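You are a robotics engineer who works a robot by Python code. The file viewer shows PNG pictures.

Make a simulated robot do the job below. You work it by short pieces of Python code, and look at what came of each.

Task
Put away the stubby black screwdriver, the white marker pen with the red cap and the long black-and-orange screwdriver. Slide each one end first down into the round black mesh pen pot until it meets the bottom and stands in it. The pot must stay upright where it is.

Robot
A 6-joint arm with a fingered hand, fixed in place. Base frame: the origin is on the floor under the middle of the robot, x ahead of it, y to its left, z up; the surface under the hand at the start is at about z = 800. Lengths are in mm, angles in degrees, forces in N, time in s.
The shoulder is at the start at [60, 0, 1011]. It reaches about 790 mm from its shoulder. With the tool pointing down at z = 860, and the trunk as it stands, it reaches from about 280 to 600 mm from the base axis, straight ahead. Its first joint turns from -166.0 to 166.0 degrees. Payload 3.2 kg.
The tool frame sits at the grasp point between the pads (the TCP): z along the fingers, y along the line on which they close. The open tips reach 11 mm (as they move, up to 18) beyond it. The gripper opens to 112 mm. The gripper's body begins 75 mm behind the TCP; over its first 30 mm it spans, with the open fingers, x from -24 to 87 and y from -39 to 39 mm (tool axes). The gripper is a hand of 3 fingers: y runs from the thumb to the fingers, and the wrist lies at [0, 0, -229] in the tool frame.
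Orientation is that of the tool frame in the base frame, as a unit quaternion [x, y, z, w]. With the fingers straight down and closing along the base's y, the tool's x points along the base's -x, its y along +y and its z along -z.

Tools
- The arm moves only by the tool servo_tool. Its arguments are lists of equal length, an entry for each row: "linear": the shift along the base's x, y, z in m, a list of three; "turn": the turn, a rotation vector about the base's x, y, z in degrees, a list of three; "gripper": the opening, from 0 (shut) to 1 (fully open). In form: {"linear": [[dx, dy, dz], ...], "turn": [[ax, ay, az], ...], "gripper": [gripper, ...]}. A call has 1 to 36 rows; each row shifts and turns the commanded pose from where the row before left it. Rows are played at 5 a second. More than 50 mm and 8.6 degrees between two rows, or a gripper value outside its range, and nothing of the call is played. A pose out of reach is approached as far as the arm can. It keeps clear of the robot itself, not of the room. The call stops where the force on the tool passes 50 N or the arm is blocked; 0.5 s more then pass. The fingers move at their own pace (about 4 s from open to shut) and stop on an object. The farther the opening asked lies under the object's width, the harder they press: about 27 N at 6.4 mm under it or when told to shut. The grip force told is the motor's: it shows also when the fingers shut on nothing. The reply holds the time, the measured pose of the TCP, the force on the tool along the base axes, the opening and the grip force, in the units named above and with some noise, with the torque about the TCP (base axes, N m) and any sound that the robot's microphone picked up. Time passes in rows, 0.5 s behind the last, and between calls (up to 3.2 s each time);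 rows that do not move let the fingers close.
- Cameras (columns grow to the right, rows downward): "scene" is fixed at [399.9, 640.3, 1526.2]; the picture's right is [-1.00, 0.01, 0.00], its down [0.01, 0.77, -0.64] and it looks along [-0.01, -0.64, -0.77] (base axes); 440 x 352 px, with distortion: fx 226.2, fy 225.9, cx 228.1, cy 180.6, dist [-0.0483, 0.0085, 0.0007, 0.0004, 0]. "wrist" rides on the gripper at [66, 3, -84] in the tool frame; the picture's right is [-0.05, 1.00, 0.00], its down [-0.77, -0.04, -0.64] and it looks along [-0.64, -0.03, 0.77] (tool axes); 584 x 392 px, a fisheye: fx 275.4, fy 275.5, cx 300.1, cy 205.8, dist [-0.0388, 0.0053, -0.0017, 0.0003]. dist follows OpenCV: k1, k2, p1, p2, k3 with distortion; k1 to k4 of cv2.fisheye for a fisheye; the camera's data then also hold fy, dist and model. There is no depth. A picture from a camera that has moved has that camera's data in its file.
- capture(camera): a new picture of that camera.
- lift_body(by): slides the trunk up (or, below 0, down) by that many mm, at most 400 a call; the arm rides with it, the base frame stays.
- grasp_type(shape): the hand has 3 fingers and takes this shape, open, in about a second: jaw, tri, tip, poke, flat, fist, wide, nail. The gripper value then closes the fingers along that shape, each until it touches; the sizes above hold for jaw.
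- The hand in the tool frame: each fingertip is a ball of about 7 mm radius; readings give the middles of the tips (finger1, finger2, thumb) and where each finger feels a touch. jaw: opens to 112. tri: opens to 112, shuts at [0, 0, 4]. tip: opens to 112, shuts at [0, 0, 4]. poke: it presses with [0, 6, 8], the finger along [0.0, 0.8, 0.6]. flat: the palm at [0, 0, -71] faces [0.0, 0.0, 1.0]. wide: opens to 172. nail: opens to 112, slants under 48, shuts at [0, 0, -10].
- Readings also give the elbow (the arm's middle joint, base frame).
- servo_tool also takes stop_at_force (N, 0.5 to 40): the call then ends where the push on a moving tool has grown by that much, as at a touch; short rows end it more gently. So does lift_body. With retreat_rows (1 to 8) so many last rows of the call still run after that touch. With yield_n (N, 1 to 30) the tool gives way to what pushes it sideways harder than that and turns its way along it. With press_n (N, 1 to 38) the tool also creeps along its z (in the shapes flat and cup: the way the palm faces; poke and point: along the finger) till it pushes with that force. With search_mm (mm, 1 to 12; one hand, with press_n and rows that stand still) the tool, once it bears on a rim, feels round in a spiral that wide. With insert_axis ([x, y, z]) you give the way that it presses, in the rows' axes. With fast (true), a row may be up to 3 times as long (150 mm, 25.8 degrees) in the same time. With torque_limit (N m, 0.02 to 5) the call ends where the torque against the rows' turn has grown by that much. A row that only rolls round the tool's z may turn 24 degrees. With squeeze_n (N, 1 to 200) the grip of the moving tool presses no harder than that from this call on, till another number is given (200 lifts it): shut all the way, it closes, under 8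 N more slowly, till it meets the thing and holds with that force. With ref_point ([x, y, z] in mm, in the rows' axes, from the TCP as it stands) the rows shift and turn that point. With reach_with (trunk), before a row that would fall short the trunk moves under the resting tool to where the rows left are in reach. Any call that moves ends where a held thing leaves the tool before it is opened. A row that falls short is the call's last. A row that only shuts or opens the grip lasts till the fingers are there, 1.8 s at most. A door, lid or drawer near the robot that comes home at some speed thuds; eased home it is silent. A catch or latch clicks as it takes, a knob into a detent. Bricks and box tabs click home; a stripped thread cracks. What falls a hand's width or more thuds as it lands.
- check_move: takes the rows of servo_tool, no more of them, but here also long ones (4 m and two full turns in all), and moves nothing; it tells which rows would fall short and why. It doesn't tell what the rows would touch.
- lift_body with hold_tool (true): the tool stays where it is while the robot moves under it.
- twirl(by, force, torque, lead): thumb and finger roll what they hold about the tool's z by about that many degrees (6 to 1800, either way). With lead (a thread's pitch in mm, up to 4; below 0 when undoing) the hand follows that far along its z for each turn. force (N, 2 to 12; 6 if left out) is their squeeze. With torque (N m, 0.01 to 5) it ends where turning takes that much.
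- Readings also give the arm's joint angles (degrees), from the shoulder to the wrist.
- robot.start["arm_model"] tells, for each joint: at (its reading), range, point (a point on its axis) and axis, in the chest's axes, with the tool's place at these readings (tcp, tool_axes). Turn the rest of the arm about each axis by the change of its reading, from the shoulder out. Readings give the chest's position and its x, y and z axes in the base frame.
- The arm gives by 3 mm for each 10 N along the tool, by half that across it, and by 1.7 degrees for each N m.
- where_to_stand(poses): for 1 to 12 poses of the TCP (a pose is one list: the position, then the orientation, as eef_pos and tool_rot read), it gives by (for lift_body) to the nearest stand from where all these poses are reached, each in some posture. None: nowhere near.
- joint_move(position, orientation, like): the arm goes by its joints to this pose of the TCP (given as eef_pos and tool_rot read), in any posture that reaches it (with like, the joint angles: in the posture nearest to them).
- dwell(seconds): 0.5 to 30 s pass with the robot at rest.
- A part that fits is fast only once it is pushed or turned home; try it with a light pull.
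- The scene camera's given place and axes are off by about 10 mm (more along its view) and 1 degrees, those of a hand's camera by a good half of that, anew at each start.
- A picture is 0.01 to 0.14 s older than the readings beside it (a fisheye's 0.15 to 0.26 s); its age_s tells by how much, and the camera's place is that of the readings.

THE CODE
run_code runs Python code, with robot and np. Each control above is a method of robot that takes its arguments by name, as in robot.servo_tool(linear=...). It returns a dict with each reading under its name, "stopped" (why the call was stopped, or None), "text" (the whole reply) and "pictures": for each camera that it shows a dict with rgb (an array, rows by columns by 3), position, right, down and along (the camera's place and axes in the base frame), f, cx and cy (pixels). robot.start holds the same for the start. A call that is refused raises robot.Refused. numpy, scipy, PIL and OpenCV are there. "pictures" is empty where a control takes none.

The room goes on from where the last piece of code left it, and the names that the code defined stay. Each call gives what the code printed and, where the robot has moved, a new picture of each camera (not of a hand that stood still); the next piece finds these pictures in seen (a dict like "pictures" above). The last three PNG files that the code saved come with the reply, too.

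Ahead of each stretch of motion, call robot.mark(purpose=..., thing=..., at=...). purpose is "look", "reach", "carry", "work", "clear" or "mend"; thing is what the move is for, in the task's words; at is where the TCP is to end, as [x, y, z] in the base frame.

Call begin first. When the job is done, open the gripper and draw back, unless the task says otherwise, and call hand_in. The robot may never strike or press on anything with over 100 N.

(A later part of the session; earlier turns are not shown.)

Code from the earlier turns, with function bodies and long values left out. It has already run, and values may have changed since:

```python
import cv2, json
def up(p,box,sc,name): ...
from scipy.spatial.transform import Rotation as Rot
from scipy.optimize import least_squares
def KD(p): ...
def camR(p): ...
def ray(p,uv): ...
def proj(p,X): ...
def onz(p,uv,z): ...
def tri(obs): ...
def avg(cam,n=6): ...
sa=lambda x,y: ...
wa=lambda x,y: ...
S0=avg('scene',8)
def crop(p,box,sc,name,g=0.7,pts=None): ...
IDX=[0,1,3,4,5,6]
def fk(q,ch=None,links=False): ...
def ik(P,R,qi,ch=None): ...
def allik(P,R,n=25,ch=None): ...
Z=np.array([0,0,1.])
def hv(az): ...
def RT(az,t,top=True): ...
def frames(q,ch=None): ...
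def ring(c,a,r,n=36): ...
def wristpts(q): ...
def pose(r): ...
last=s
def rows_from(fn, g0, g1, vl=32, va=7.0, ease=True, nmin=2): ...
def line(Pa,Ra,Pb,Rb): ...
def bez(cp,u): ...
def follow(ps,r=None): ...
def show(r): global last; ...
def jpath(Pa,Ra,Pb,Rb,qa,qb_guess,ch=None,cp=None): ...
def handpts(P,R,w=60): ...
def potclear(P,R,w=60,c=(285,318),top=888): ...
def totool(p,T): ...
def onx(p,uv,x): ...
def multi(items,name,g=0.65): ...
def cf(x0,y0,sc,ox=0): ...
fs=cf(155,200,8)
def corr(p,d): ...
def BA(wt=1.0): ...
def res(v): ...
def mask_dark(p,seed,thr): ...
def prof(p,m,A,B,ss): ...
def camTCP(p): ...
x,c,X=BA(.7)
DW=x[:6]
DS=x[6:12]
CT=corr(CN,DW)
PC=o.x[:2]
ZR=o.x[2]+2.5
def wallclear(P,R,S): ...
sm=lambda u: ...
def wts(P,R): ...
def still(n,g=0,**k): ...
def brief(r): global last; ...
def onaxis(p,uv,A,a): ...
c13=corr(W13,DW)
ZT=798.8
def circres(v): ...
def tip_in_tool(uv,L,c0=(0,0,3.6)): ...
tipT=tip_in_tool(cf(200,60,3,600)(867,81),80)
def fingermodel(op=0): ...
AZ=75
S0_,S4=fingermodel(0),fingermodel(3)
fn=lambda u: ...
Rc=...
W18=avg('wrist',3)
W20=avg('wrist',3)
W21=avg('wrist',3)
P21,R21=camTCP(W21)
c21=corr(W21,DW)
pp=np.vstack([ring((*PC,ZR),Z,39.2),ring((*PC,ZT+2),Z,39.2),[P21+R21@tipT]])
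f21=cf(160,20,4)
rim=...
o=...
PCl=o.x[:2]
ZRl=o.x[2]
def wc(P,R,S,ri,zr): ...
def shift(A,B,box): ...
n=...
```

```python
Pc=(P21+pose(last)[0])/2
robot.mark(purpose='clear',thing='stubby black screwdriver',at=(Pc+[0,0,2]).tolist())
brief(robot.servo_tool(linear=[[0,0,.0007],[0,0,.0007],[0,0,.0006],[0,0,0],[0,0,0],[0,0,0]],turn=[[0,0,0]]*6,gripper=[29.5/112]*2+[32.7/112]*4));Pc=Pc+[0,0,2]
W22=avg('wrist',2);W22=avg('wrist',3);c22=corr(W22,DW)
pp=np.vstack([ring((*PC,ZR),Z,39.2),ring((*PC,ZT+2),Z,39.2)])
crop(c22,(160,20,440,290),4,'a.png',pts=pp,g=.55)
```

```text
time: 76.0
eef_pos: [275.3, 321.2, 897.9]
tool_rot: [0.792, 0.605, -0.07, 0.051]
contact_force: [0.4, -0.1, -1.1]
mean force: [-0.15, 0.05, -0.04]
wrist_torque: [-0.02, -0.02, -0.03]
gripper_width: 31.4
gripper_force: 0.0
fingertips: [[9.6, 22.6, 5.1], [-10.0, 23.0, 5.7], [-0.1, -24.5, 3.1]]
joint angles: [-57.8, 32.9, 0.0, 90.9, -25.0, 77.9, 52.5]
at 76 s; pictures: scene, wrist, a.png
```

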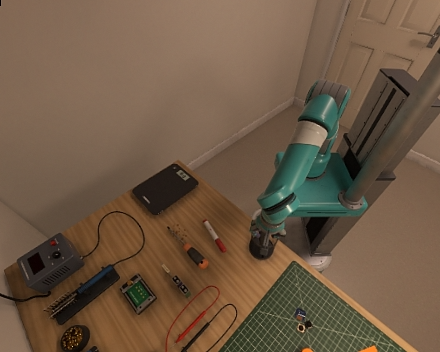

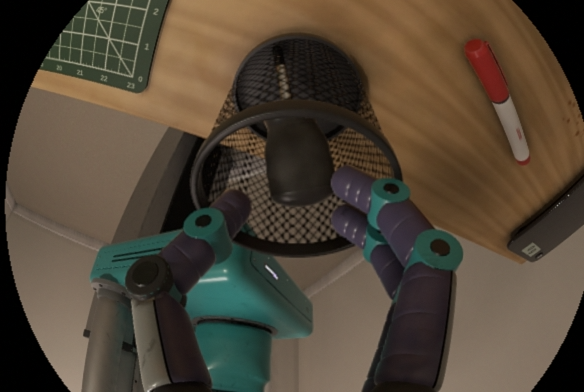

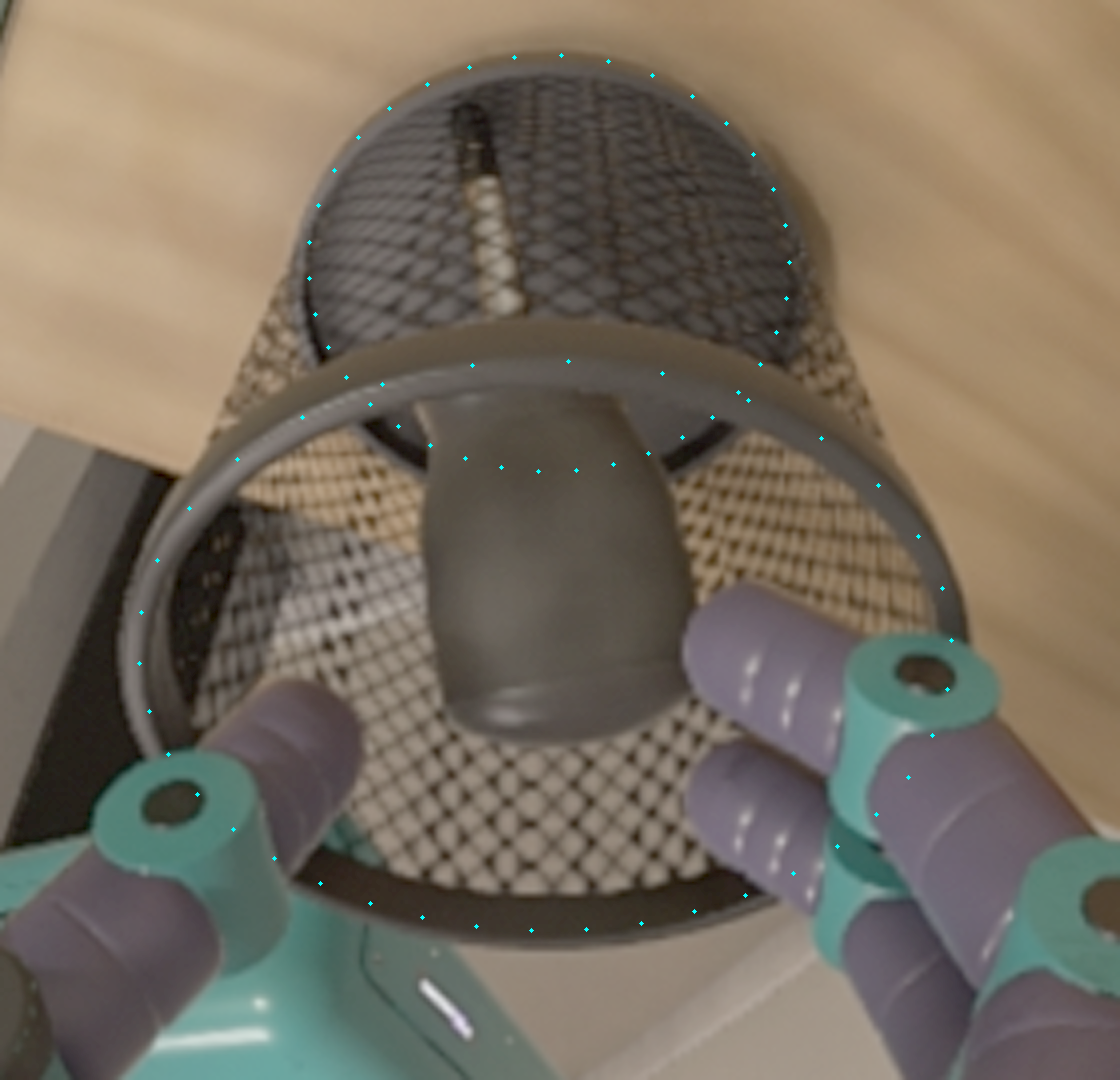

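```python
f22=cf(160,20,4)
rim=[f22(*q) for q in[(132,660),(147,575),(195,500),(295,425),(420,383),(560,369),(700,388),(820,438),(912,515),(955,600),(560,943),(700,929),(400,928)]]
o=least_squares(lambda v:np.r_[np.linalg.norm(onz(c22,rim,v[2])[:,:2]-v[:2],axis=1)-39.8],[278,324,896]);print(o.x);off=np.r_[PC,ZR+.3]-o.x
c22b=dict(c22);c22b['position']=c22['position']+off
tipS=onz(c22b,f22(467,101),ZT+4)
def sres(v,p=c22b):
    a=hv(v[0])*np.sin(np.radians(v[1]))+Z*np.cos(np.radians(v[1]))
    r=[]
    for q,s_,r_ in[((441,690),86,16.9),((695,640),None,16.8),((420,520),None,16),((672,500),None,15.8),((483,180),16,0),((505,305),None,0),((585,741),96,None)]:
        d=ray(p,f22(*q));t=np.linalg.lstsq(np.array([a,-d]).T,p['position']-tipS,rcond=None)[0];rr=np.linalg.norm(tipS+a*t[0]-p['position']-d*t[1])
        if s_:r.append((t[0]-s_)/2)
        if r_ is not None:r.append(rr-r_)
    return r
o=least_squares(sres,[265,43]);print(tipS-np.r_[PC,ZT],o.x,o.fun)
aS=hv(o.x[0])*np.sin(np.radians(o.x[1]))+Z*np.cos(np.radians(o.x[1]))
c2=c['W2'];fa=crop(c2,(50,0,280,215),5,'a.png',g=.6)
fb=crop(c13,(80,0,350,130),5,'b.png',g=.6)
fc=crop(c22b,(440,20,560,180),6,'c.png',g=.6)
```

```text
[278.5 323.9 897.4]
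[-1.2 35.   4. ] [267.1  41.9] [-0.7 -0.1 -0.8 -0.2  0.7 -0.8  0.2  0.  -0.9]
at 76 s; pictures: a.png, b.png, c.png
```

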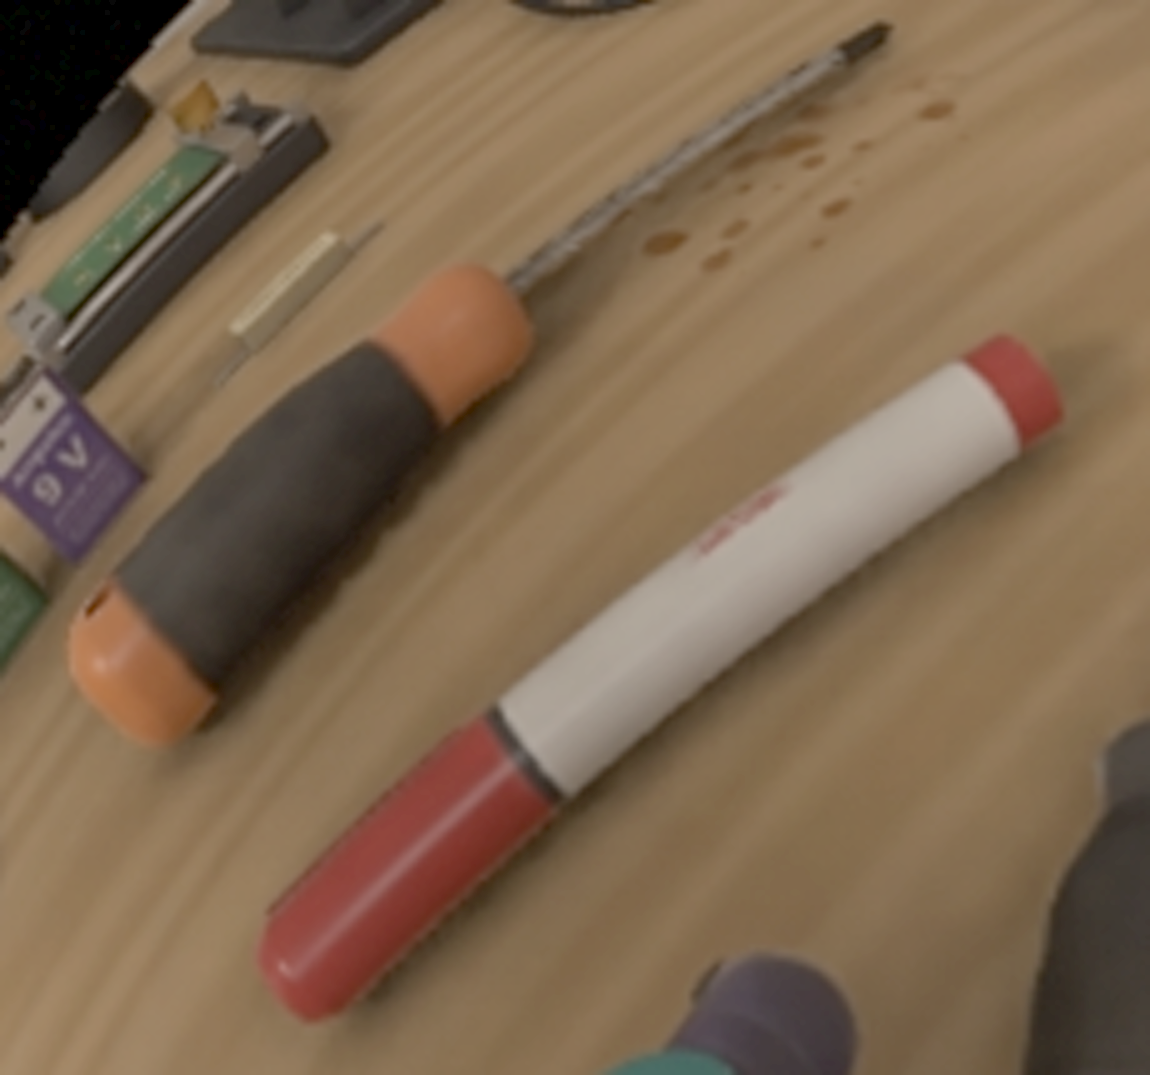

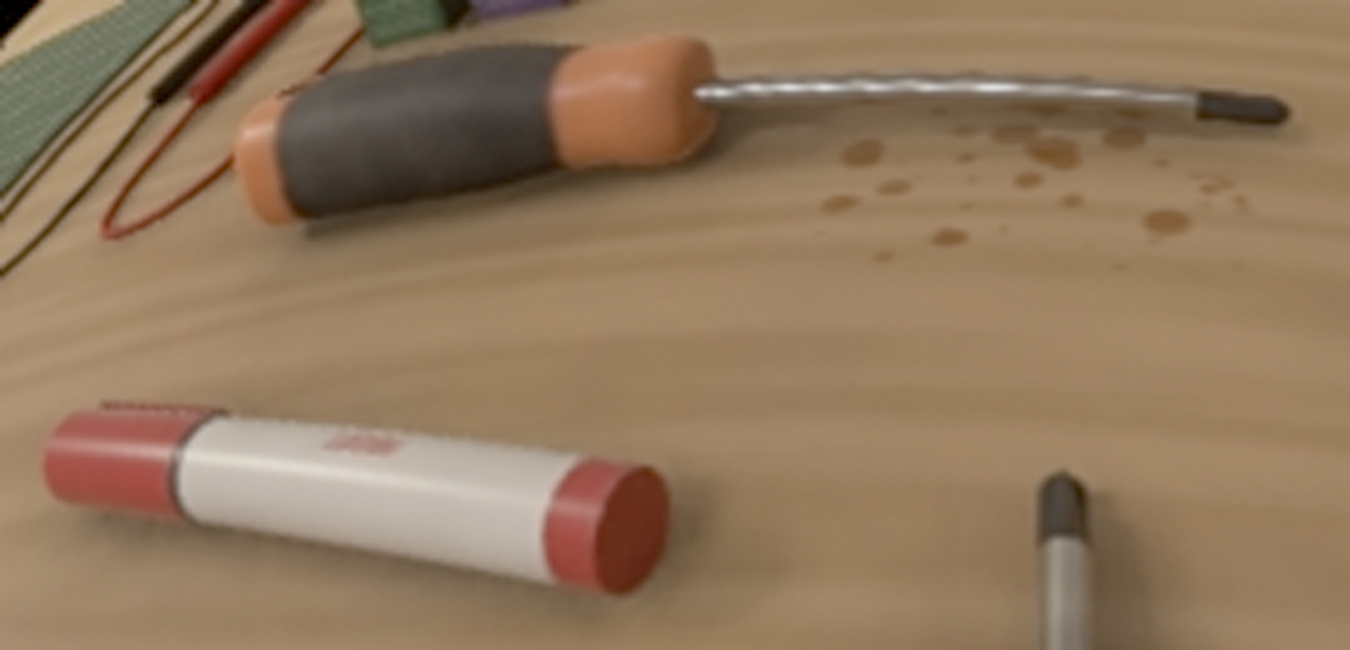

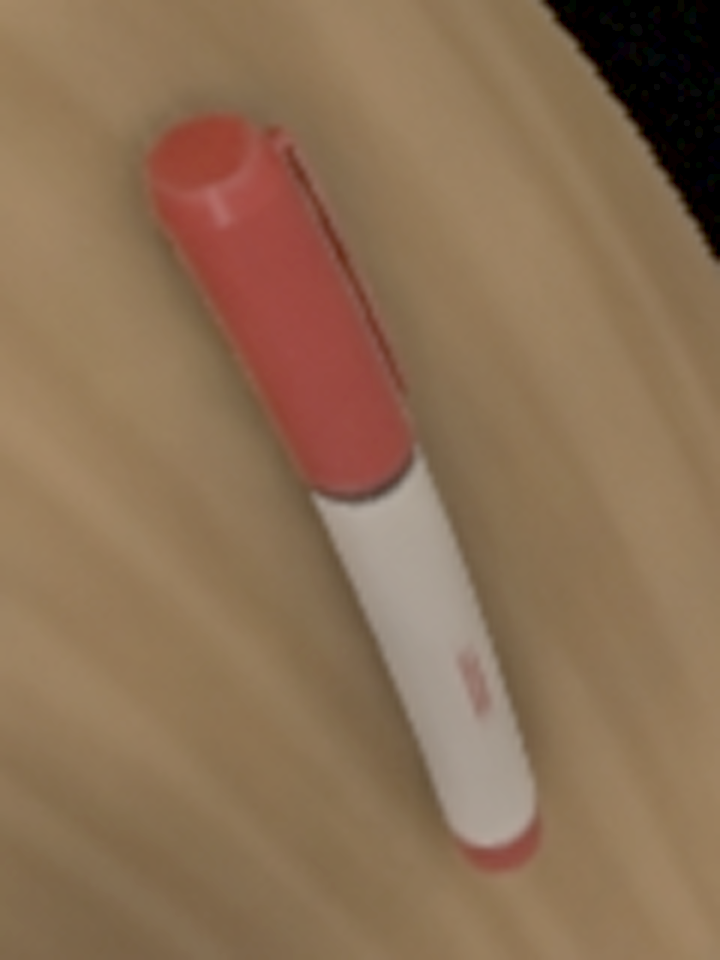

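```python
Me,e=tri([(c13,fb(635,530)),(c2,fa(1036,374))]);print('plug end',Me,e,onz(c13,fb(635,530),ZT+8.8))
Mc=onz(c22b,fc(200,153),ZT+9);print('cap end',Mc,tri([(c22b,fc(200,153)),(c2,fa(283,998))]))
Me=onz(c13,fb(635,530),ZT+8.8);am=(Mc-Me)/np.linalg.norm(Mc-Me);LM=np.linalg.norm(Mc-Me);azm=np.degrees(np.arctan2(am[1],am[0]));print(LM,azm)
print([onaxis(c2,fa(*q),Me,am) for q in[(965,361),(1020,450),(740,512),(800,610),(499,702),(567,794),(380,803),(455,895)]])
Lt,e=tri([(c13,fb(1290,113)),(c2,fa(892,25))]);print('long tip',Lt,e)
Ls,e=tri([(c13,fb(697,93)),(c2,fa(505,290))]);print('shoulder',Ls,e,np.linalg.norm(Ls-Lt))
Lb,e=tri([(c13,fb(296,156)),(c2,fa(167,632)),(c['S'],fs(368,494))]);print('black end',Lb,e,np.linalg.norm(Lb-Lt))
al=(Lb-Lt)/np.linalg.norm(Lb-Lt);print(np.degrees(np.arctan2(-al[1],-al[0])),np.degrees(np.arcsin(al[2])))
print([onaxis(c2,fa(*q),Lt,al) for q in[(445,268),(530,355),(372,338),(443,428),(300,380),(385,495),(230,447),(322,557),(115,572),(218,690),(100,715)]])
```

```text
plug end [470.4 222.6 807.9] [0.6, 0.6] [470.9 223.6 807.6]
cap end [398.6 337.9 807.8] (array([398.2, 338.1, 808.1]), [0.1, 0.1])
135.26056141560267 122.31269102502077
[(6.7, 6.4), (7.6, 9.1), (44.6, 7.3), (46.0, 9.0), (85.5, 8.2), (86.0, 7.7), (106.8, 9.4), (106.7, 7.4)]
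long tip [599.2 243.7 806.5] [0.6, 0.6]
shoulder [526.5 314.3 813.9] [0.4, 0.4] 101.55970254871963
black end [468.4 375.7 817.4] [4.8, 1.8, 4.3] 186.11187699350236
-45.246772546563285 3.367915801517008
[(107.2, 11.1), (104.8, 13.6), (125.2, 10.0), (125.5, 12.8), (139.6, 13.6), (141.0, 14.4), (156.1, 13.9), (156.4, 14.0), (184.6, 14.0), (185.2, 16.0), (203.0, 1.3)]
at 76 s; pictures: none, as the robot has not moved
```

```python
Me=np.array([470.6,223.1,ZT+8.5]);Mc=np.array([398.4,338,ZT+8.8]);am=(Mc-Me)/np.linalg.norm(Mc-Me);azm=122.2
Pc=(camTCP(W22)[0]+pose(last)[0])/2
Rg=RT(azm,8);G=Me+18*am;G[2]=ZT+9.0;Pg=G-4.2*Rg[:,2];Pm=Pg+[0,0,22]
fl=line(Pc,Rc,Pm,Rg);cp=[Pc,Pc+[2,6,55],Pc+[10,0,70],(400,265,945),Pm+[0,0,60],Pm]
fn=lambda u:(bez(cp,u),fl(sm(np.clip((u-.1)/.8,0,1)))[1])
rw,ps=rows_from(fn,.292,.36,vl=20,va=6);n=len(ps)-1
rw['gripper']=[32.7/112]*4+[.36]*(n-4)
follow(ps+[(Pg,Rg)]);print([round(wallclear(P,R,fingermodel(2)),1) for P,R in ps[:9]])
ck=robot.check_move(**rw)['text'];print(ck)
if ck.startswith('every'):
    robot.mark(purpose='reach',thing='white marker pen with the red cap',at=Pg.tolist())
    brief(robot.servo_tool(**rw));Pc,Rc=Pm,Rg
    W23=avg('wrist',2);W23=avg('wrist',4);c23=corr(W23,DW);P23,R23=camTCP(W23);print(Pc,P23)
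    f23=crop(c23,(190,0,410,280),4,'a.png',g=.55,pts=np.vstack([ring(Me,am,8.2,16),ring(Me+86*am,am,8.2,16),[G]]))
    S23=avg('scene',5);multi([(S0,(240,205,290,265),12),(S23,(240,205,290,265),12)],'b.png',g=.55)
```

```text
0 [275.1 321.2 897.8] [-58.  33.  91. -25.  78.  53.] 0.0
3 [285.1 320.4 936.5] [-57.  30.  87. -28.  86.  46.] 0.0
6 [332.9 298.3 945. ] [-48.  28.  88. -24.  80.  23.] 0.0
9 [382.3 274.7 929.1] [-39.  30.  87. -18.  74.  -0.] 0.0
12 [426.9 253.6 900.4] [-31.  36.  83. -12.  71. -20.] 0.0
15 [458.1 239.3 855.5] [-27.  44.  80.  -9.  67. -29.] 0.0
18 [461.3 237.8 812. ] [-27.  49.  81.  -6.  60. -28.] 0.0
[np.float64(4.2), np.float64(7.2), np.float64(16.8), np.float64(29.1), np.float64(37.0), np.float64(43.0), np.float64(40.4), np.float64(40.8), np.float64(47.6)]
every row is in reach
fingertips at the last pose, as now bent (base frame): [[476.0, 259.0, 831.0], [486.0, 243.0, 828.0], [441.0, 226.0, 831.0]]
time: 79.8
eef_pos: [462.4, 238.1, 834.6]
tool_rot: [0.484, 0.872, 0.032, -0.061]
contact_force: [-0.5, -0.3, -0.1]
wrist_torque: [-0.01, 0.0, 0.02]
gripper_width: 39.3
gripper_force: 0.1
fingertips: [[10.1, 26.1, 5.1], [-9.1, 27.5, 4.9], [0.2, -27.2, 3.3]]
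joint angles: [-26.9, 46.7, 0.0, 79.5, -8.0, 64.5, -28.2]
[461.3 237.8 834. ] [460.5 238.6 833.9]
at 80 s; pictures: scene, wrist, a.png, b.png
```

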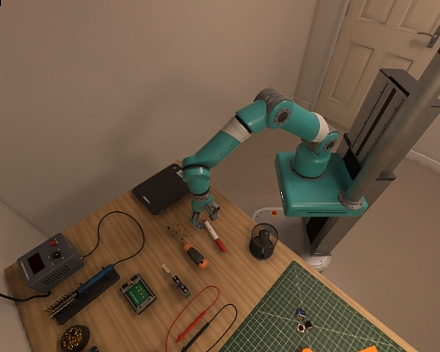

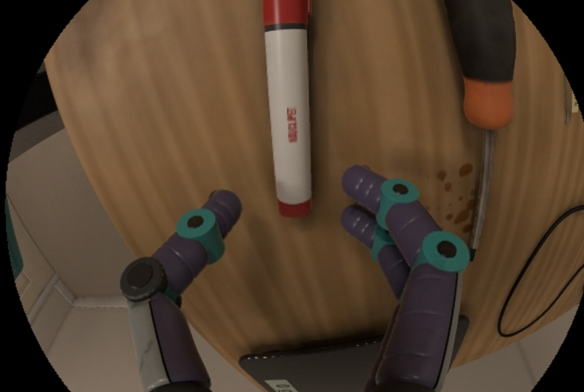

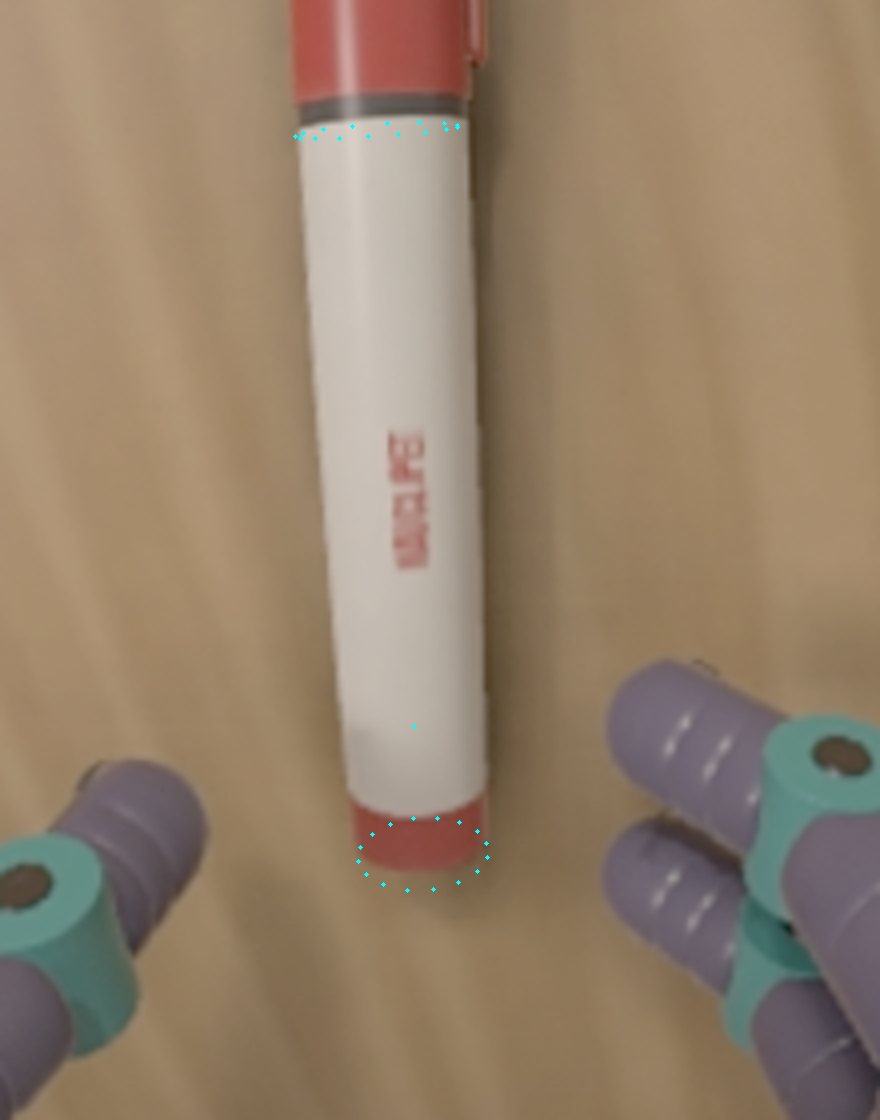

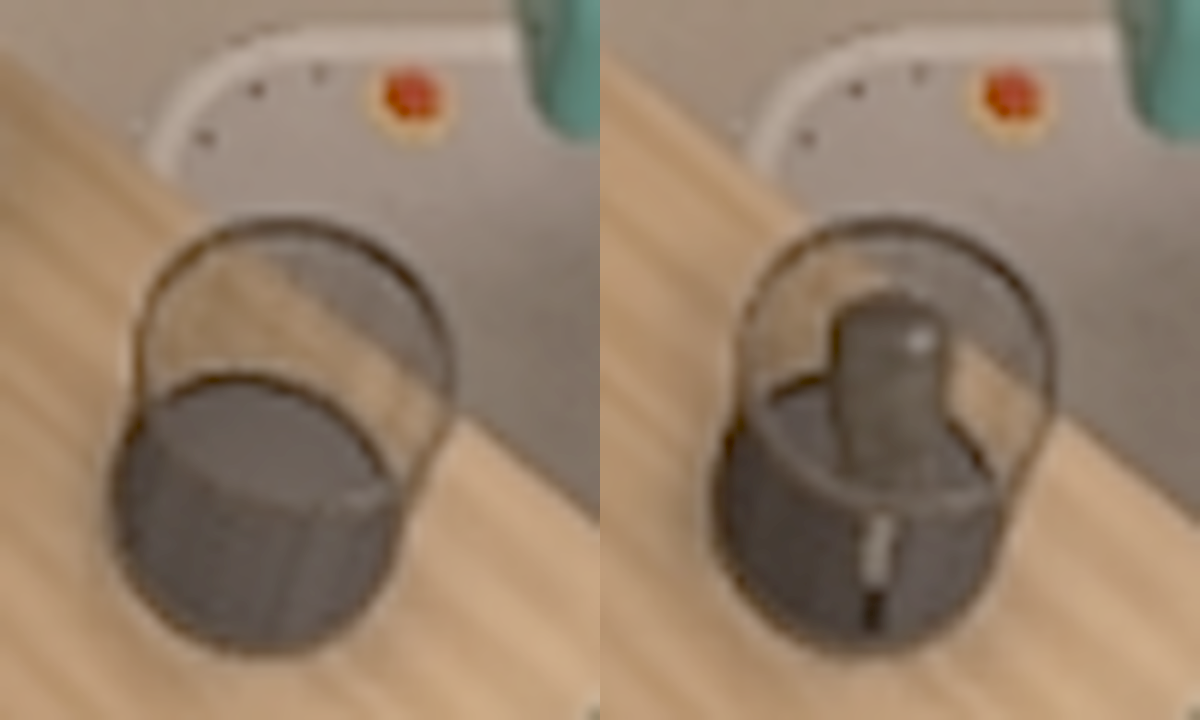

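```python
d=Pg+2.2*am-P23;d[2]=-23.5;print(d)
w=np.array([3,5,5,4,2.5,1.5,1,.75,.75]);w/=w.sum();wl=np.r_[[.25]*4,[0]*5]
brief(robot.servo_tool(linear=[[d[0]*b/1000,d[1]*b/1000,d[2]*a/1000] for a,b in zip(w,wl)],turn=[[0,0,0]]*9,gripper=[.33,.3]+[.28]*7,stop_at_force=2.5))
up_=.0005 if last['stopped'] else 0
brief(robot.servo_tool(linear=[[0,0,up_]]+[[0,0,0]]*4,turn=[[0,0,0]]*5,gripper=[.28]+[0]*4,squeeze_n=8))
W24=avg('wrist',3);c24=corr(W24,DW);P24,R24=camTCP(W24);print(P24)
f24=crop(c24,(190,0,410,280),4,'a.png',g=.55)
```

```text
[ -0.3   1.1 -23.5]
time: 81.8
eef_pos: [460.9, 240.3, 813.7]
tool_rot: [0.485, 0.872, 0.033, -0.06]
contact_force: [-0.6, -0.4, 1.7]
wrist_torque: [0.04, -0.03, 0.03]
gripper_width: 31.2
gripper_force: 0.1
fingertips: [[9.6, 22.7, 4.0], [-10.8, 22.9, 5.2], [0.3, -22.9, 4.4]]
touch: [-, [-13.6, 21.7, 11.7], -]
joint angles: [-27.1, 48.9, 0.0, 80.2, -6.5, 61.0, -27.5]
stopped in row 7: the force on the tool changed by as much as was asked; the commanded pose now lies on the row's line, as far along as the tool got
time: 83.8
eef_pos: [462.6, 240.3, 814.2]
tool_rot: [0.485, 0.872, 0.032, -0.06]
contact_force: [0.5, 0.2, 0.5]
mean force: [-0.01, -0.19, 0.7]
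wrist_torque: [-0.03, 0.0, 0.04]
gripper_width: 11.1
gripper_force: 8.0
fingertips: [[10.0, 13.3, 3.9], [-10.3, 12.3, 4.5], [0.1, -13.1, 4.2]]
touch: [[9.5, 9.9, 5.4], [-9.8, 8.6, 5.8], [0.5, -7.9, 3.7]]
joint angles: [-27.0, 49.0, 0.0, 79.8, -6.7, 61.3, -27.6]
[460.2 239.7 813.8]
at 84 s; pictures: scene, wrist, a.png
```

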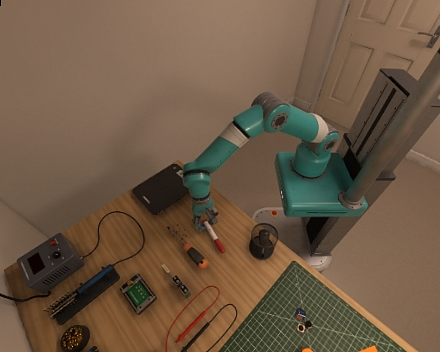

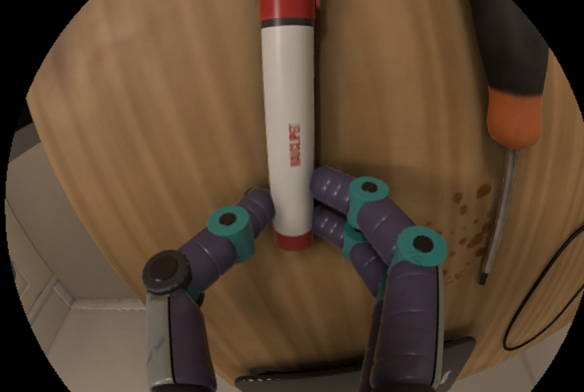

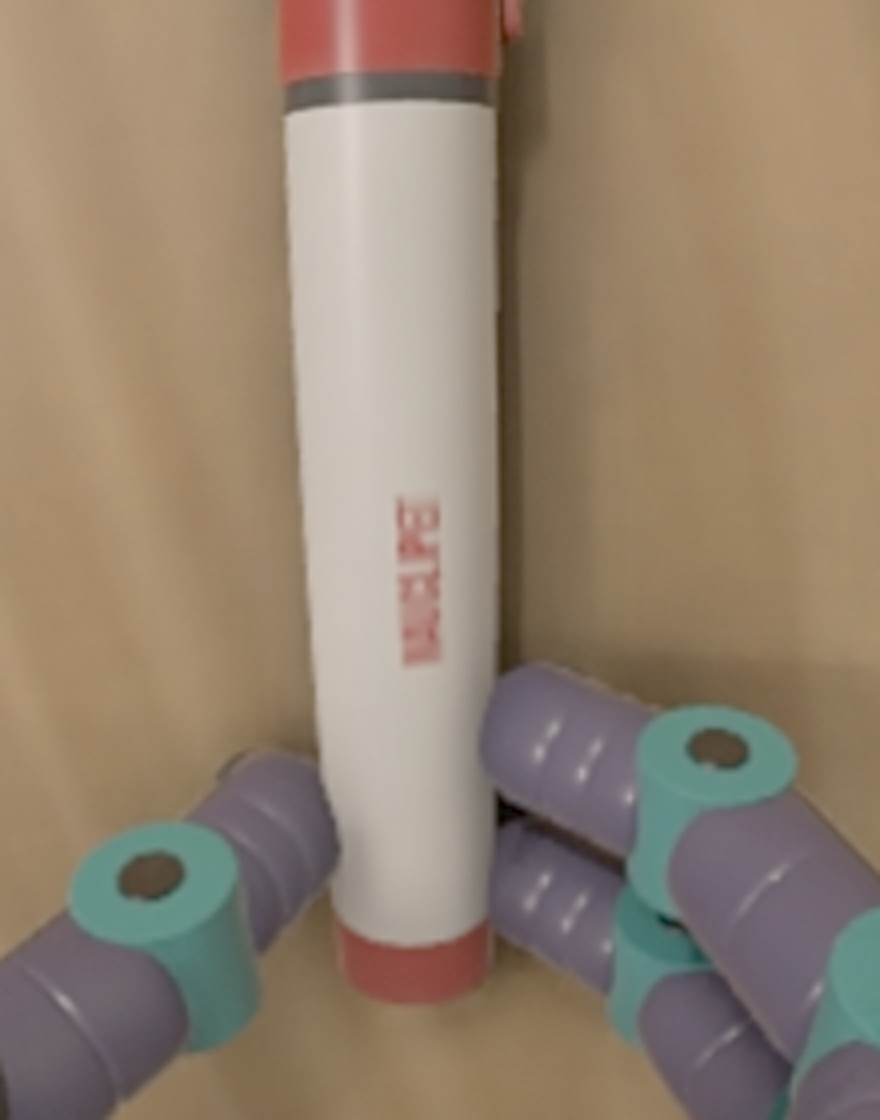

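```python
Pc=(P24+pose(last)[0])/2
aT=Rg.T@am;gT=np.array([0,0,5.5]);capT=gT+aT*117
robot.mark(purpose='carry',thing='white marker pen with the red cap',at=[303,325,917])
brief(robot.servo_tool(linear=[[0,0,d/1000] for d in(2,3,4,3,2)],turn=[[0,0,0]]*5,gripper=[0]*5));Pc=Pc+[0,0,14]
W25=avg('wrist',3)
multi([(W24,(200,0,400,280),3),(W25,(200,0,400,280),3)],'a.png',g=.55)
def Rins(aT,n,leanaz,lean,top=True):
    # item axis (toward lower end) aT in the tool; hand on side n; top leaning toward leanaz
    aT=aT/np.linalg.norm(aT);nT=-Z-aT*(-Z@aT);nT/=np.linalg.norm(nT)
    A=np.array([aT,nT,np.cross(aT,nT)]).T;B=np.array([-Z,hv(n),np.cross(-Z,hv(n))]).T
    return Rot.from_rotvec(np.cross(Z,hv(leanaz))*np.radians(lean)).as_matrix()@B@A.T
PB=np.r_[PC,ZT]
for n in(135,150,165,180):
    R=Rins(aT,n,-60,8)
    print(n,[ik(PB+[15,20,h]-R@capT,R,[-80,40,0,90,-100,110,-90])[0][IDX].round() for h in(3,110)])
```

```text
time: 85.3
eef_pos: [461.1, 240.7, 830.0]
tool_rot: [0.485, 0.872, 0.032, -0.06]
contact_force: [0.3, -0.1, -0.6]
wrist_torque: [-0.01, 0.01, -0.01]
gripper_width: 11.1
gripper_force: 8.0
fingertips: [[10.0, 13.3, 3.9], [-10.3, 12.3, 4.5], [0.1, -13.1, 4.2]]
touch: [[10.7, 9.5, 5.6], [-8.5, 9.2, 4.6], [-0.1, -8.2, 4.5]]
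joint angles: [-27.0, 47.3, 0.0, 79.7, -7.6, 63.6, -27.9]
135 [array([ -81.,   61.,   70., -102.,  131.,    4.]), array([ -81.,   49.,   68., -116.,  146.,  -18.])]
150 [array([-84.,  53.,  90., -99., 112.,  23.]), array([ -84.,   40.,   88., -106.,  122.,    4.])]
165 [array([ -87.,   46.,  107., -105.,  100.,   39.]), array([ -87.,   31.,  106., -106.,  106.,   20.])]
180 [array([ -88.,   42.,  123., -118.,   93.,   53.]), array([ -88.,   23.,  122., -114.,   94.,   33.])]
at 85 s; pictures: scene, wrist, a.png
```

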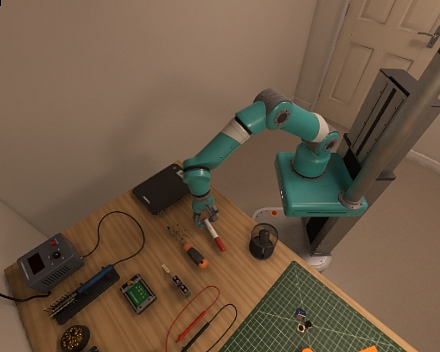

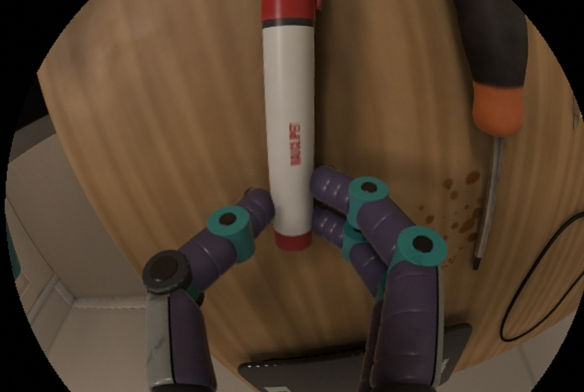

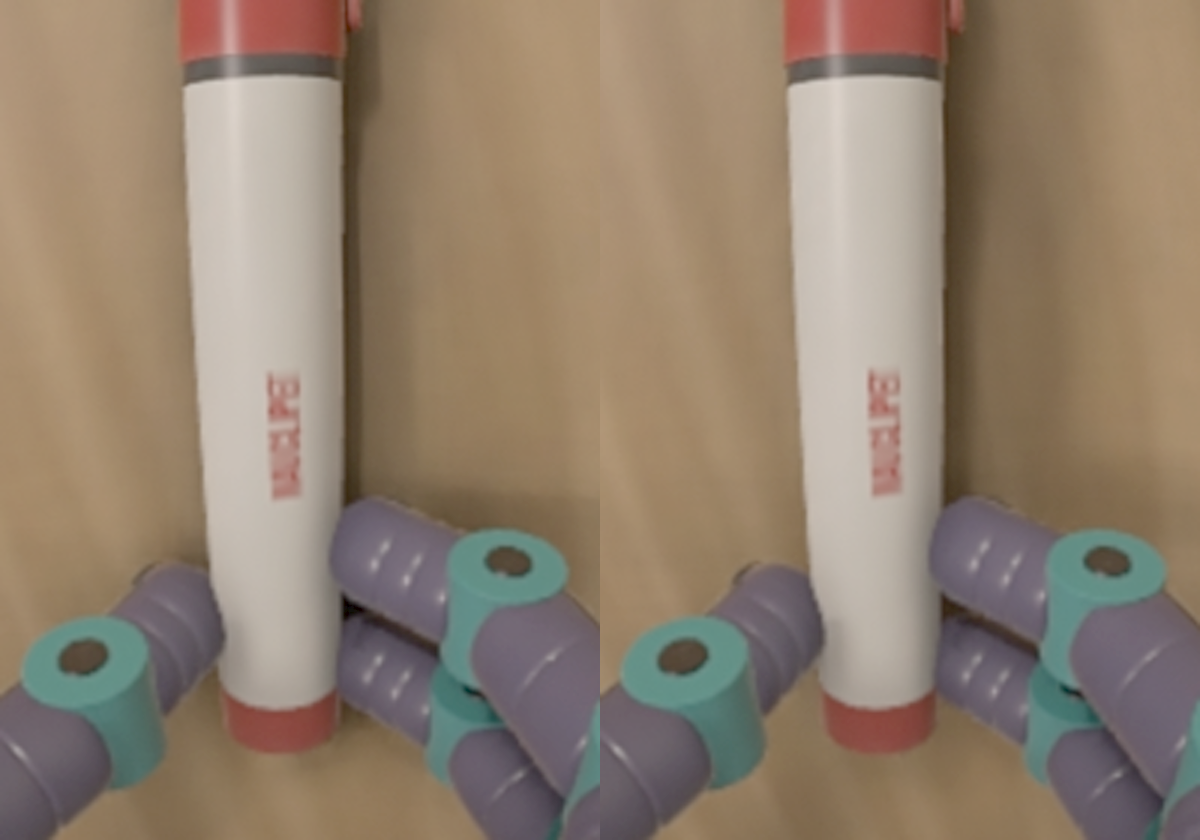

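```python
g=cf(200,0,3,600)
def axisfit(pts,A0,B0,cam=CT):
    def f(v):
        A=np.array([A0[0],v[0],v[1]]);B=np.array([B0[0],v[2],v[3]]);a=(B-A)/np.linalg.norm(B-A)
        r=[]
        for q,r_ in pts:
            n=np.cross(a,ray(cam,q));r.append((abs((A-cam['position'])@n)/np.linalg.norm(n)-r_*v[4])/.15)
        return r+[(v[1]-A0[2])/1,(v[3]-B0[2])/2,(v[4]-1)/.05]
    v=least_squares(f,[A0[1],A0[2],B0[1],B0[2],1]).x;return np.array([A0[0],v[0],v[1]]),np.array([B0[0],v[2],v[3]]),v[4]
gT,capT,k=axisfit([(g(*q),8.2) for q in[(789,100),(943,100),(800,400),(944,400),(815,580),(941,640)]],gT,capT);aT=(capT-gT)/np.linalg.norm(capT-gT)
print(gT,capT,k*8.2,onaxis(CT,g(788,88),gT,aT),onaxis(CT,g(941,80),gT,aT),onaxis(CT,g(828,730),gT,aT))
sp=np.array([(0,3),(10,3),(20,3),(30,3),(40,3),(44,12),(47,13.4),(54,13),(60,15),(65,16.2),(72,16.7),(80,16.8),(86,16.8),(91,12)])
stubpts=np.vstack([ring(tipS+aS*s_,aS,r,28) for s_,r in sp])
def fm(half,op=0):
    S=[];k=half+op-20.5
    for xx,tp,dp,pp in[(10,(20.5,4.0),(32.6,-11.5),(40,-38)),(-10,(20.3,3.8),(32.4,-11.5),(40,-38)),(0,(-21.2,2.9),(-28.5,-13.5),(-40.5,-39))]:
        sg=np.sign(tp[0]);tp=np.array([xx,tp[0]+sg*k,tp[1]]);dp=np.array([xx,dp[0]+sg*k*.85,dp[1]]);pp=np.array([xx,pp[0]+sg*k*.5,pp[1]]);mp=np.array([xx,sg*27,-78])
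        for u in np.linspace(0,1,6):S+=[[*(tp+(dp-tp)*u),7.5],[*(dp+(pp-dp)*u),9],[*(pp+(mp-pp)*u),10.5]]
    S+=[[x_,y_,z_,0] for x_,z_ in[(24,-71),(55,-88),(66,-80),(78,-70),(87,-75),(95,-95)] for y_ in(-22,0,25)]
    return np.array(S)
def outclear(P,R,S):
    w=P+S[:,:3]@R.T;r=np.linalg.norm(w[:,:2]-PC,axis=1);dz=np.maximum(w[:,2]-897.5,0)
    return (np.hypot(np.maximum(np.abs(r-39)-2.3,0),dz)-S[:,3]).min()
def rodclear(B,up,pts,rad):
    d=pts-B;s_=np.clip(d@up,0,None);return (np.linalg.norm(d-s_[:,None]*up,axis=1)-rad(s_)).min()
FM=fm(13,3);out=[]
for n in(150,160):
  for la in(-45,-60,-75):
    for le in(7,10,13):
        R=Rins(aT,n,la,le);up=-R@aT;best=None
        for bx in range(10,24,1):
            for by in range(8,25,2):
                B=PB+[bx,by,3.5];c1=rodclear(B,up,stubpts,lambda s:8.7)
                c2=min(36.8-11-np.hypot(*(B+up*10-PB)[:2]),36.8-11-np.hypot(*(B+up*45-PB)[:2]),36.8-8.3-np.hypot(*(B+up*96-PB)[:2]))
                c3=outclear(B-R@capT,R,FM);m=min(c1,c2,c3)
                if best is None or m>best[0]:best=(m,bx,by,c1,c2,c3)
        print(n,la,le,np.array(best))
```

```text
[0.  0.9 5.5] [115.9   4.6  21.2] 8.386249928117037 (66.4, 8.4) (66.9, 8.2) (-20.6, 8.2)
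150 -45 7 [ 2.6 17.  14.   2.6  2.6  4.1]
150 -45 10 [ 2.2 13.  20.   2.7  2.2  3.7]
150 -45 13 [ 1.7 10.  22.   1.7  2.3  2.9]
150 -60 7 [ 2.6 19.  12.   2.6  2.9  4.9]
150 -60 10 [ 2.4 17.  16.   2.4  2.8  4.5]
150 -60 13 [ 1.7 16.  18.   2.5  1.7  3.8]
150 -75 7 [ 3.  21.   8.   3.   3.2  6.2]
150 -75 10 [ 2.6 20.  12.   2.6  2.9  6. ]
150 -75 13 [ 2.1 19.  14.   2.1  2.9  5.7]
160 -45 7 [ 2.6 17.  14.   2.6  2.6  4.6]
160 -45 10 [ 2.2 13.  20.   2.7  2.2  4.1]
160 -45 13 [ 1.7 10.  22.   1.7  2.3  3.4]
160 -60 7 [ 2.6 19.  12.   2.6  2.9  5.6]
160 -60 10 [ 2.4 17.  16.   2.4  2.8  5.3]
160 -60 13 [ 1.7 16.  18.   2.5  1.7  4.7]
160 -75 7 [ 3.  21.   8.   3.   3.2  7.4]
160 -75 10 [ 2.6 20.  12.   2.6  2.9  7.3]
160 -75 13 [ 2.1 19.  14.   2.1  2.9  7.2]
at 85 s; pictures: none, as the robot has not moved
```

```python
capT=gT+aT*115.5
Ri=Rins(aT,160,-70,10);upm=-Ri@aT;Bm=PB+[19,13,3.5]
Pa=Bm+upm*107+[-7,1,0]-Ri@capT
fj=jpath(Pc,Rc,Pa,Ri,last['joint angles'],[-86,34,0,100,-106,110,15])
c0=Pc+Rc@capT;c1=Pa+Ri@capT
cpc=[c0,c0+[5,0,50],(385,345,935),c1+[30,10,35],c1]
def fn(u):
    R=fj(sm(np.clip((u-.02)/.9,0,1)))[1];return bez(cpc,u)-R@capT,R
rw,ps=rows_from(fn,0,0,vl=18,va=6);follow(ps)
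cl=[round(min(outclear(P,R,FM),potclear(P,R,12,PC,ZR))) for P,R in ps];print(cl)
tp=[(round(np.linalg.norm((P+R@capT)[:2]-PC)),round((P+R@capT)[2])) for P,R in ps];print(tp)
r2={k:v+[x] for (k,v),x in zip(rw.items(),(((Bm-c1)/1000).tolist(),[0,0,0],0))}
ck=robot.check_move(**r2)['text'];print(ck)
if ck.startswith('every') and min(cl)>20 and all(z>904 for r,z in tp if r<65):
    robot.mark(purpose='carry',thing='white marker pen with the red cap',at=(Bm-Ri@capT).tolist())
    brief(robot.servo_tool(**rw));Pc,Rc=Pa,Ri
    W26=avg('wrist',2);W26=avg('wrist',4);S26=avg('scene',5);P26,R26=camTCP(W26);print(Pc,P26);c26=corr(W26,DW)
    pp=np.vstack([ring((*PC,ZR),Z,39.5),ring((*PC,ZT+2),Z,39.2),ring(P26+R26@capT,R26@aT,8,12),stubpts[::3]])
    crop(c26,(150,0,450,280),3,'a.png',g=.55);crop(corr(S26,DS),(235,180,305,270),11,'b.png',pts=pp)
```

```text
ik [-27.  47.  80.  -7.  63. -28.] [ -86.   29.  109. -104.  108.   22.] 0.0 0.0
0 [461.4 240.  828. ] [-27.  47.  80.  -7.  63. -28.] 0.0
3 [465.4 243.8 865.2] [-29.  47.  70. -17.  78. -30.] 0.0
6 [468.9 258.2 915.7] [-36.  55.  45. -43. 110. -40.] 0.0
9 [461.7 279.4 961.7] [-45.  67.  14. -84. 148. -70.] 1.1
10 [456.2 287.  975.3] [-48.  67.  14. -91. 150. -72.] 1.5
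12 [440.3 301.2 999.2] [-55.  58.  32. -89. 135. -55.] 0.0
15 [ 405.7  316.2 1025.7] [-64.  45.  59. -90. 119. -30.] 0.0
18 [ 362.3  318.9 1039.4] [-74.  35.  84. -97. 109.  -5.] 0.0
21 [ 313.3  307.4 1034.8] [ -83.   29.  106. -105.  107.   18.] 0.0
23 [ 298.1  302.6 1022.7] [ -86.   29.  109. -104.  108.   22.] 0.0
[76, 79, 84, 92, 100, 107, 113, 117, 120, 121, 121, 119, 117, 114, 111, 107, 102, 98, 93, 87, 79, 72, 68, 65]
[(126, 823), (127, 830), (127, 841), (125, 853), (123, 864), (121, 873), (118, 881), (114, 888), (111, 895), (107, 900), (103, 905), (98, 910), (94, 913), (89, 917), (84, 920), (79, 922), (73, 924), (67, 926), (61, 926), (53, 926), (44, 924), (33, 920), (23, 913), (19, 908)]
every row is in reach
fingertips at the last pose, as now bent (base frame): [[305.0, 332.0, 909.0], [310.0, 327.0, 928.0], [298.0, 305.0, 916.0]]
time: 90.2
eef_pos: [298.7, 302.1, 1023.0]
tool_rot: [0.171, 0.771, -0.066, 0.611]
contact_force: [-0.7, -0.1, 0.2]
wrist_torque: [0.01, 0.01, -0.01]
gripper_width: 10.4
gripper_force: 8.0
fingertips: [[9.9, 13.0, 4.6], [-10.3, 12.3, 4.5], [0.1, -13.1, 4.2]]
touch: [[10.2, 7.6, 5.1], [-9.3, 7.6, 4.5], [-0.8, -7.6, 3.8]]
joint angles: [-85.7, 29.3, 0.0, 109.1, -104.4, 107.3, 22.1]
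[ 298.1  302.6 1022.7] [ 298.3  303.  1021.1]
at 90 s; pictures: scene, wrist, a.png, b.png
```

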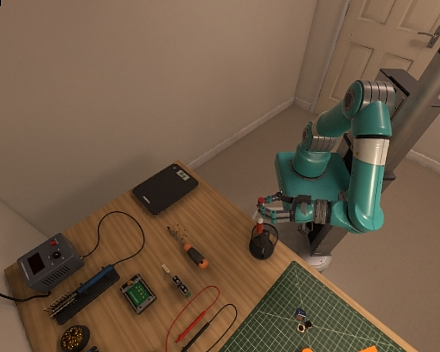

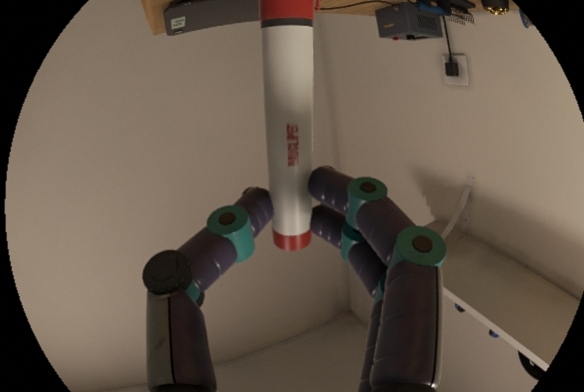

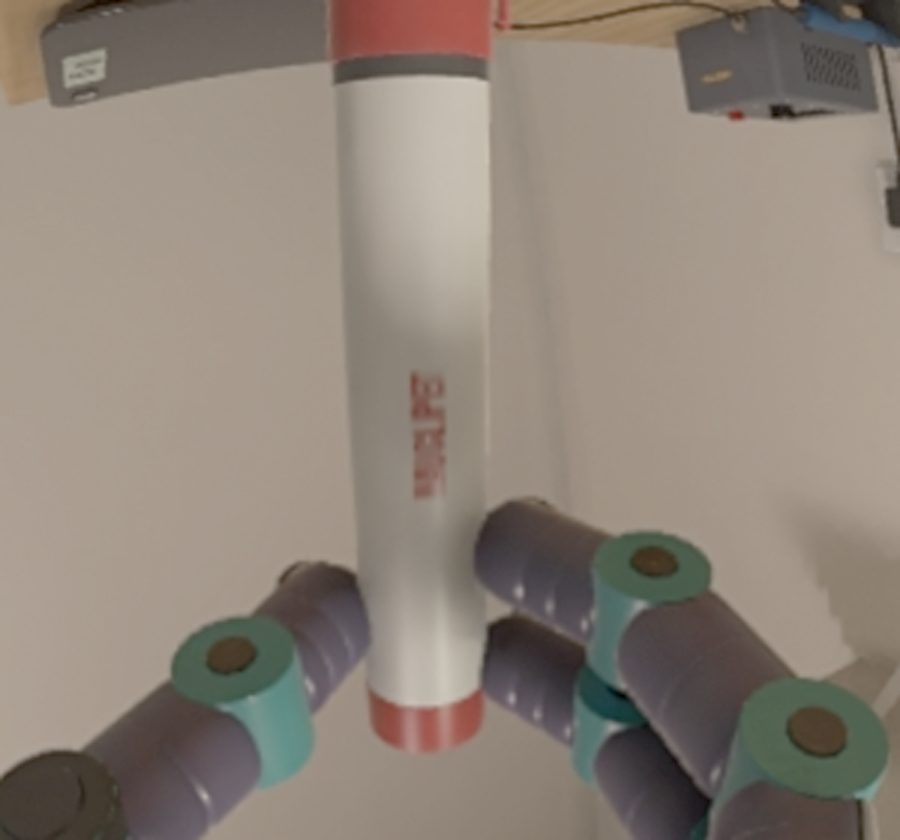

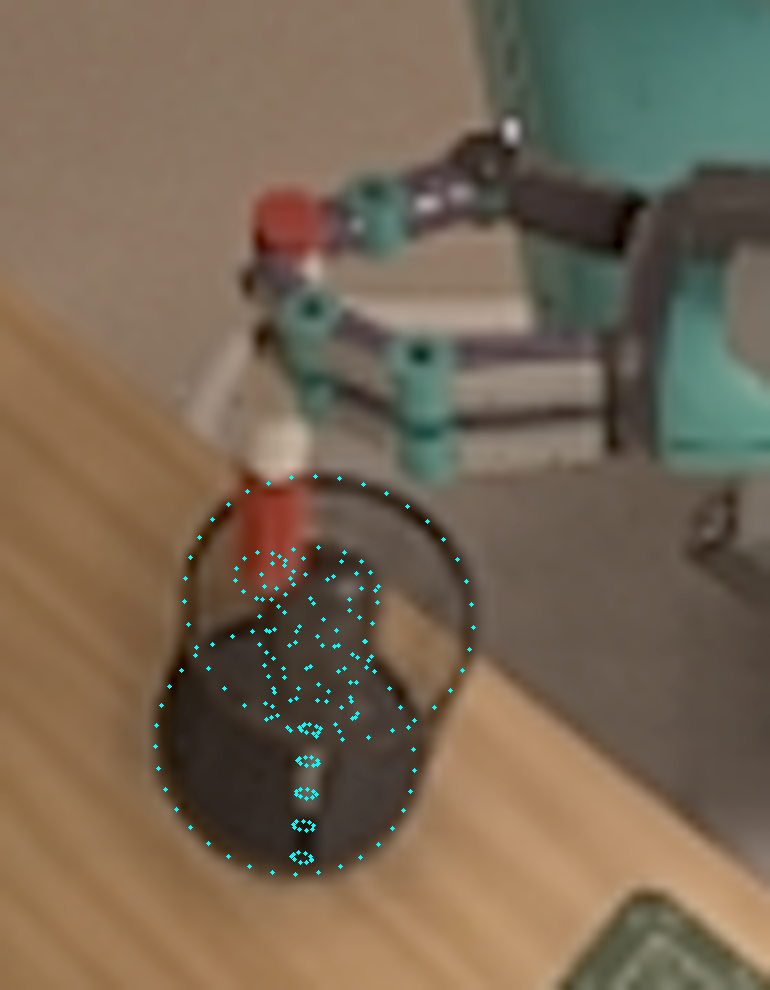

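```python
Pc=(P26+pose(last)[0]+Pc)/3
c1=Pc+Rc@capT
hs=[104,99,94,89,84,79,74,69,64,59,54,49,44,39,34,29,24,19,15,11,8,6,4,2.5,1,-.5,-2,-3]
way=[c1]+[Bm+upm*h+np.array([-7,1,0])*np.clip((h-84)/23,0,1)+[-.5,0,0] for h in hs]
lin=(np.diff(way,axis=0)/1000).tolist();n=len(lin)
brief(robot.servo_tool(linear=lin,turn=[[0,0,0]]*n,gripper=[0]*n,stop_at_force=2.2))
W27=avg('wrist',3);S27=avg('scene',5);P27,R27=camTCP(W27);Pc=(P27+pose(last)[0])/2;print(Pc+Rc@capT-PB);c27=corr(W27,DW)
pp=np.vstack([ring((*PC,ZR),Z,39.5),ring((*PC,ZT+2),Z,39.2),ring(Pc+Rc@capT,Rc@aT,8,12)])
crop(c27,(100,0,500,280),3,'a.png',g=.55,pts=pp);crop(corr(S27,DS),(235,190,305,270),11,'b.png',pts=pp,g=.55)
```

```text
time: 96.1
eef_pos: [297.6, 318.7, 921.2]
tool_rot: [0.17, 0.771, -0.065, 0.61]
contact_force: [0.8, -0.2, 1.6]
wrist_torque: [0.0, -0.01, 0.01]
gripper_width: 10.4
gripper_force: 8.3
fingertips: [[9.9, 13.0, 4.6], [-10.3, 12.3, 4.5], [0.1, -13.1, 4.2]]
touch: [[10.1, 9.7, 5.4], [-8.7, 8.4, 4.6], [-0.1, -8.6, 3.4]]
joint angles: [-85.8, 46.1, 0.0, 105.8, -102.1, 101.3, 37.6]
stopped in row 27: the force on the tool changed by as much as was asked; the commanded pose now lies on the row's line, as far along as the tool got
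[17.6 12.7  6.7]
at 96 s; pictures: scene, wrist, a.png, b.png
```

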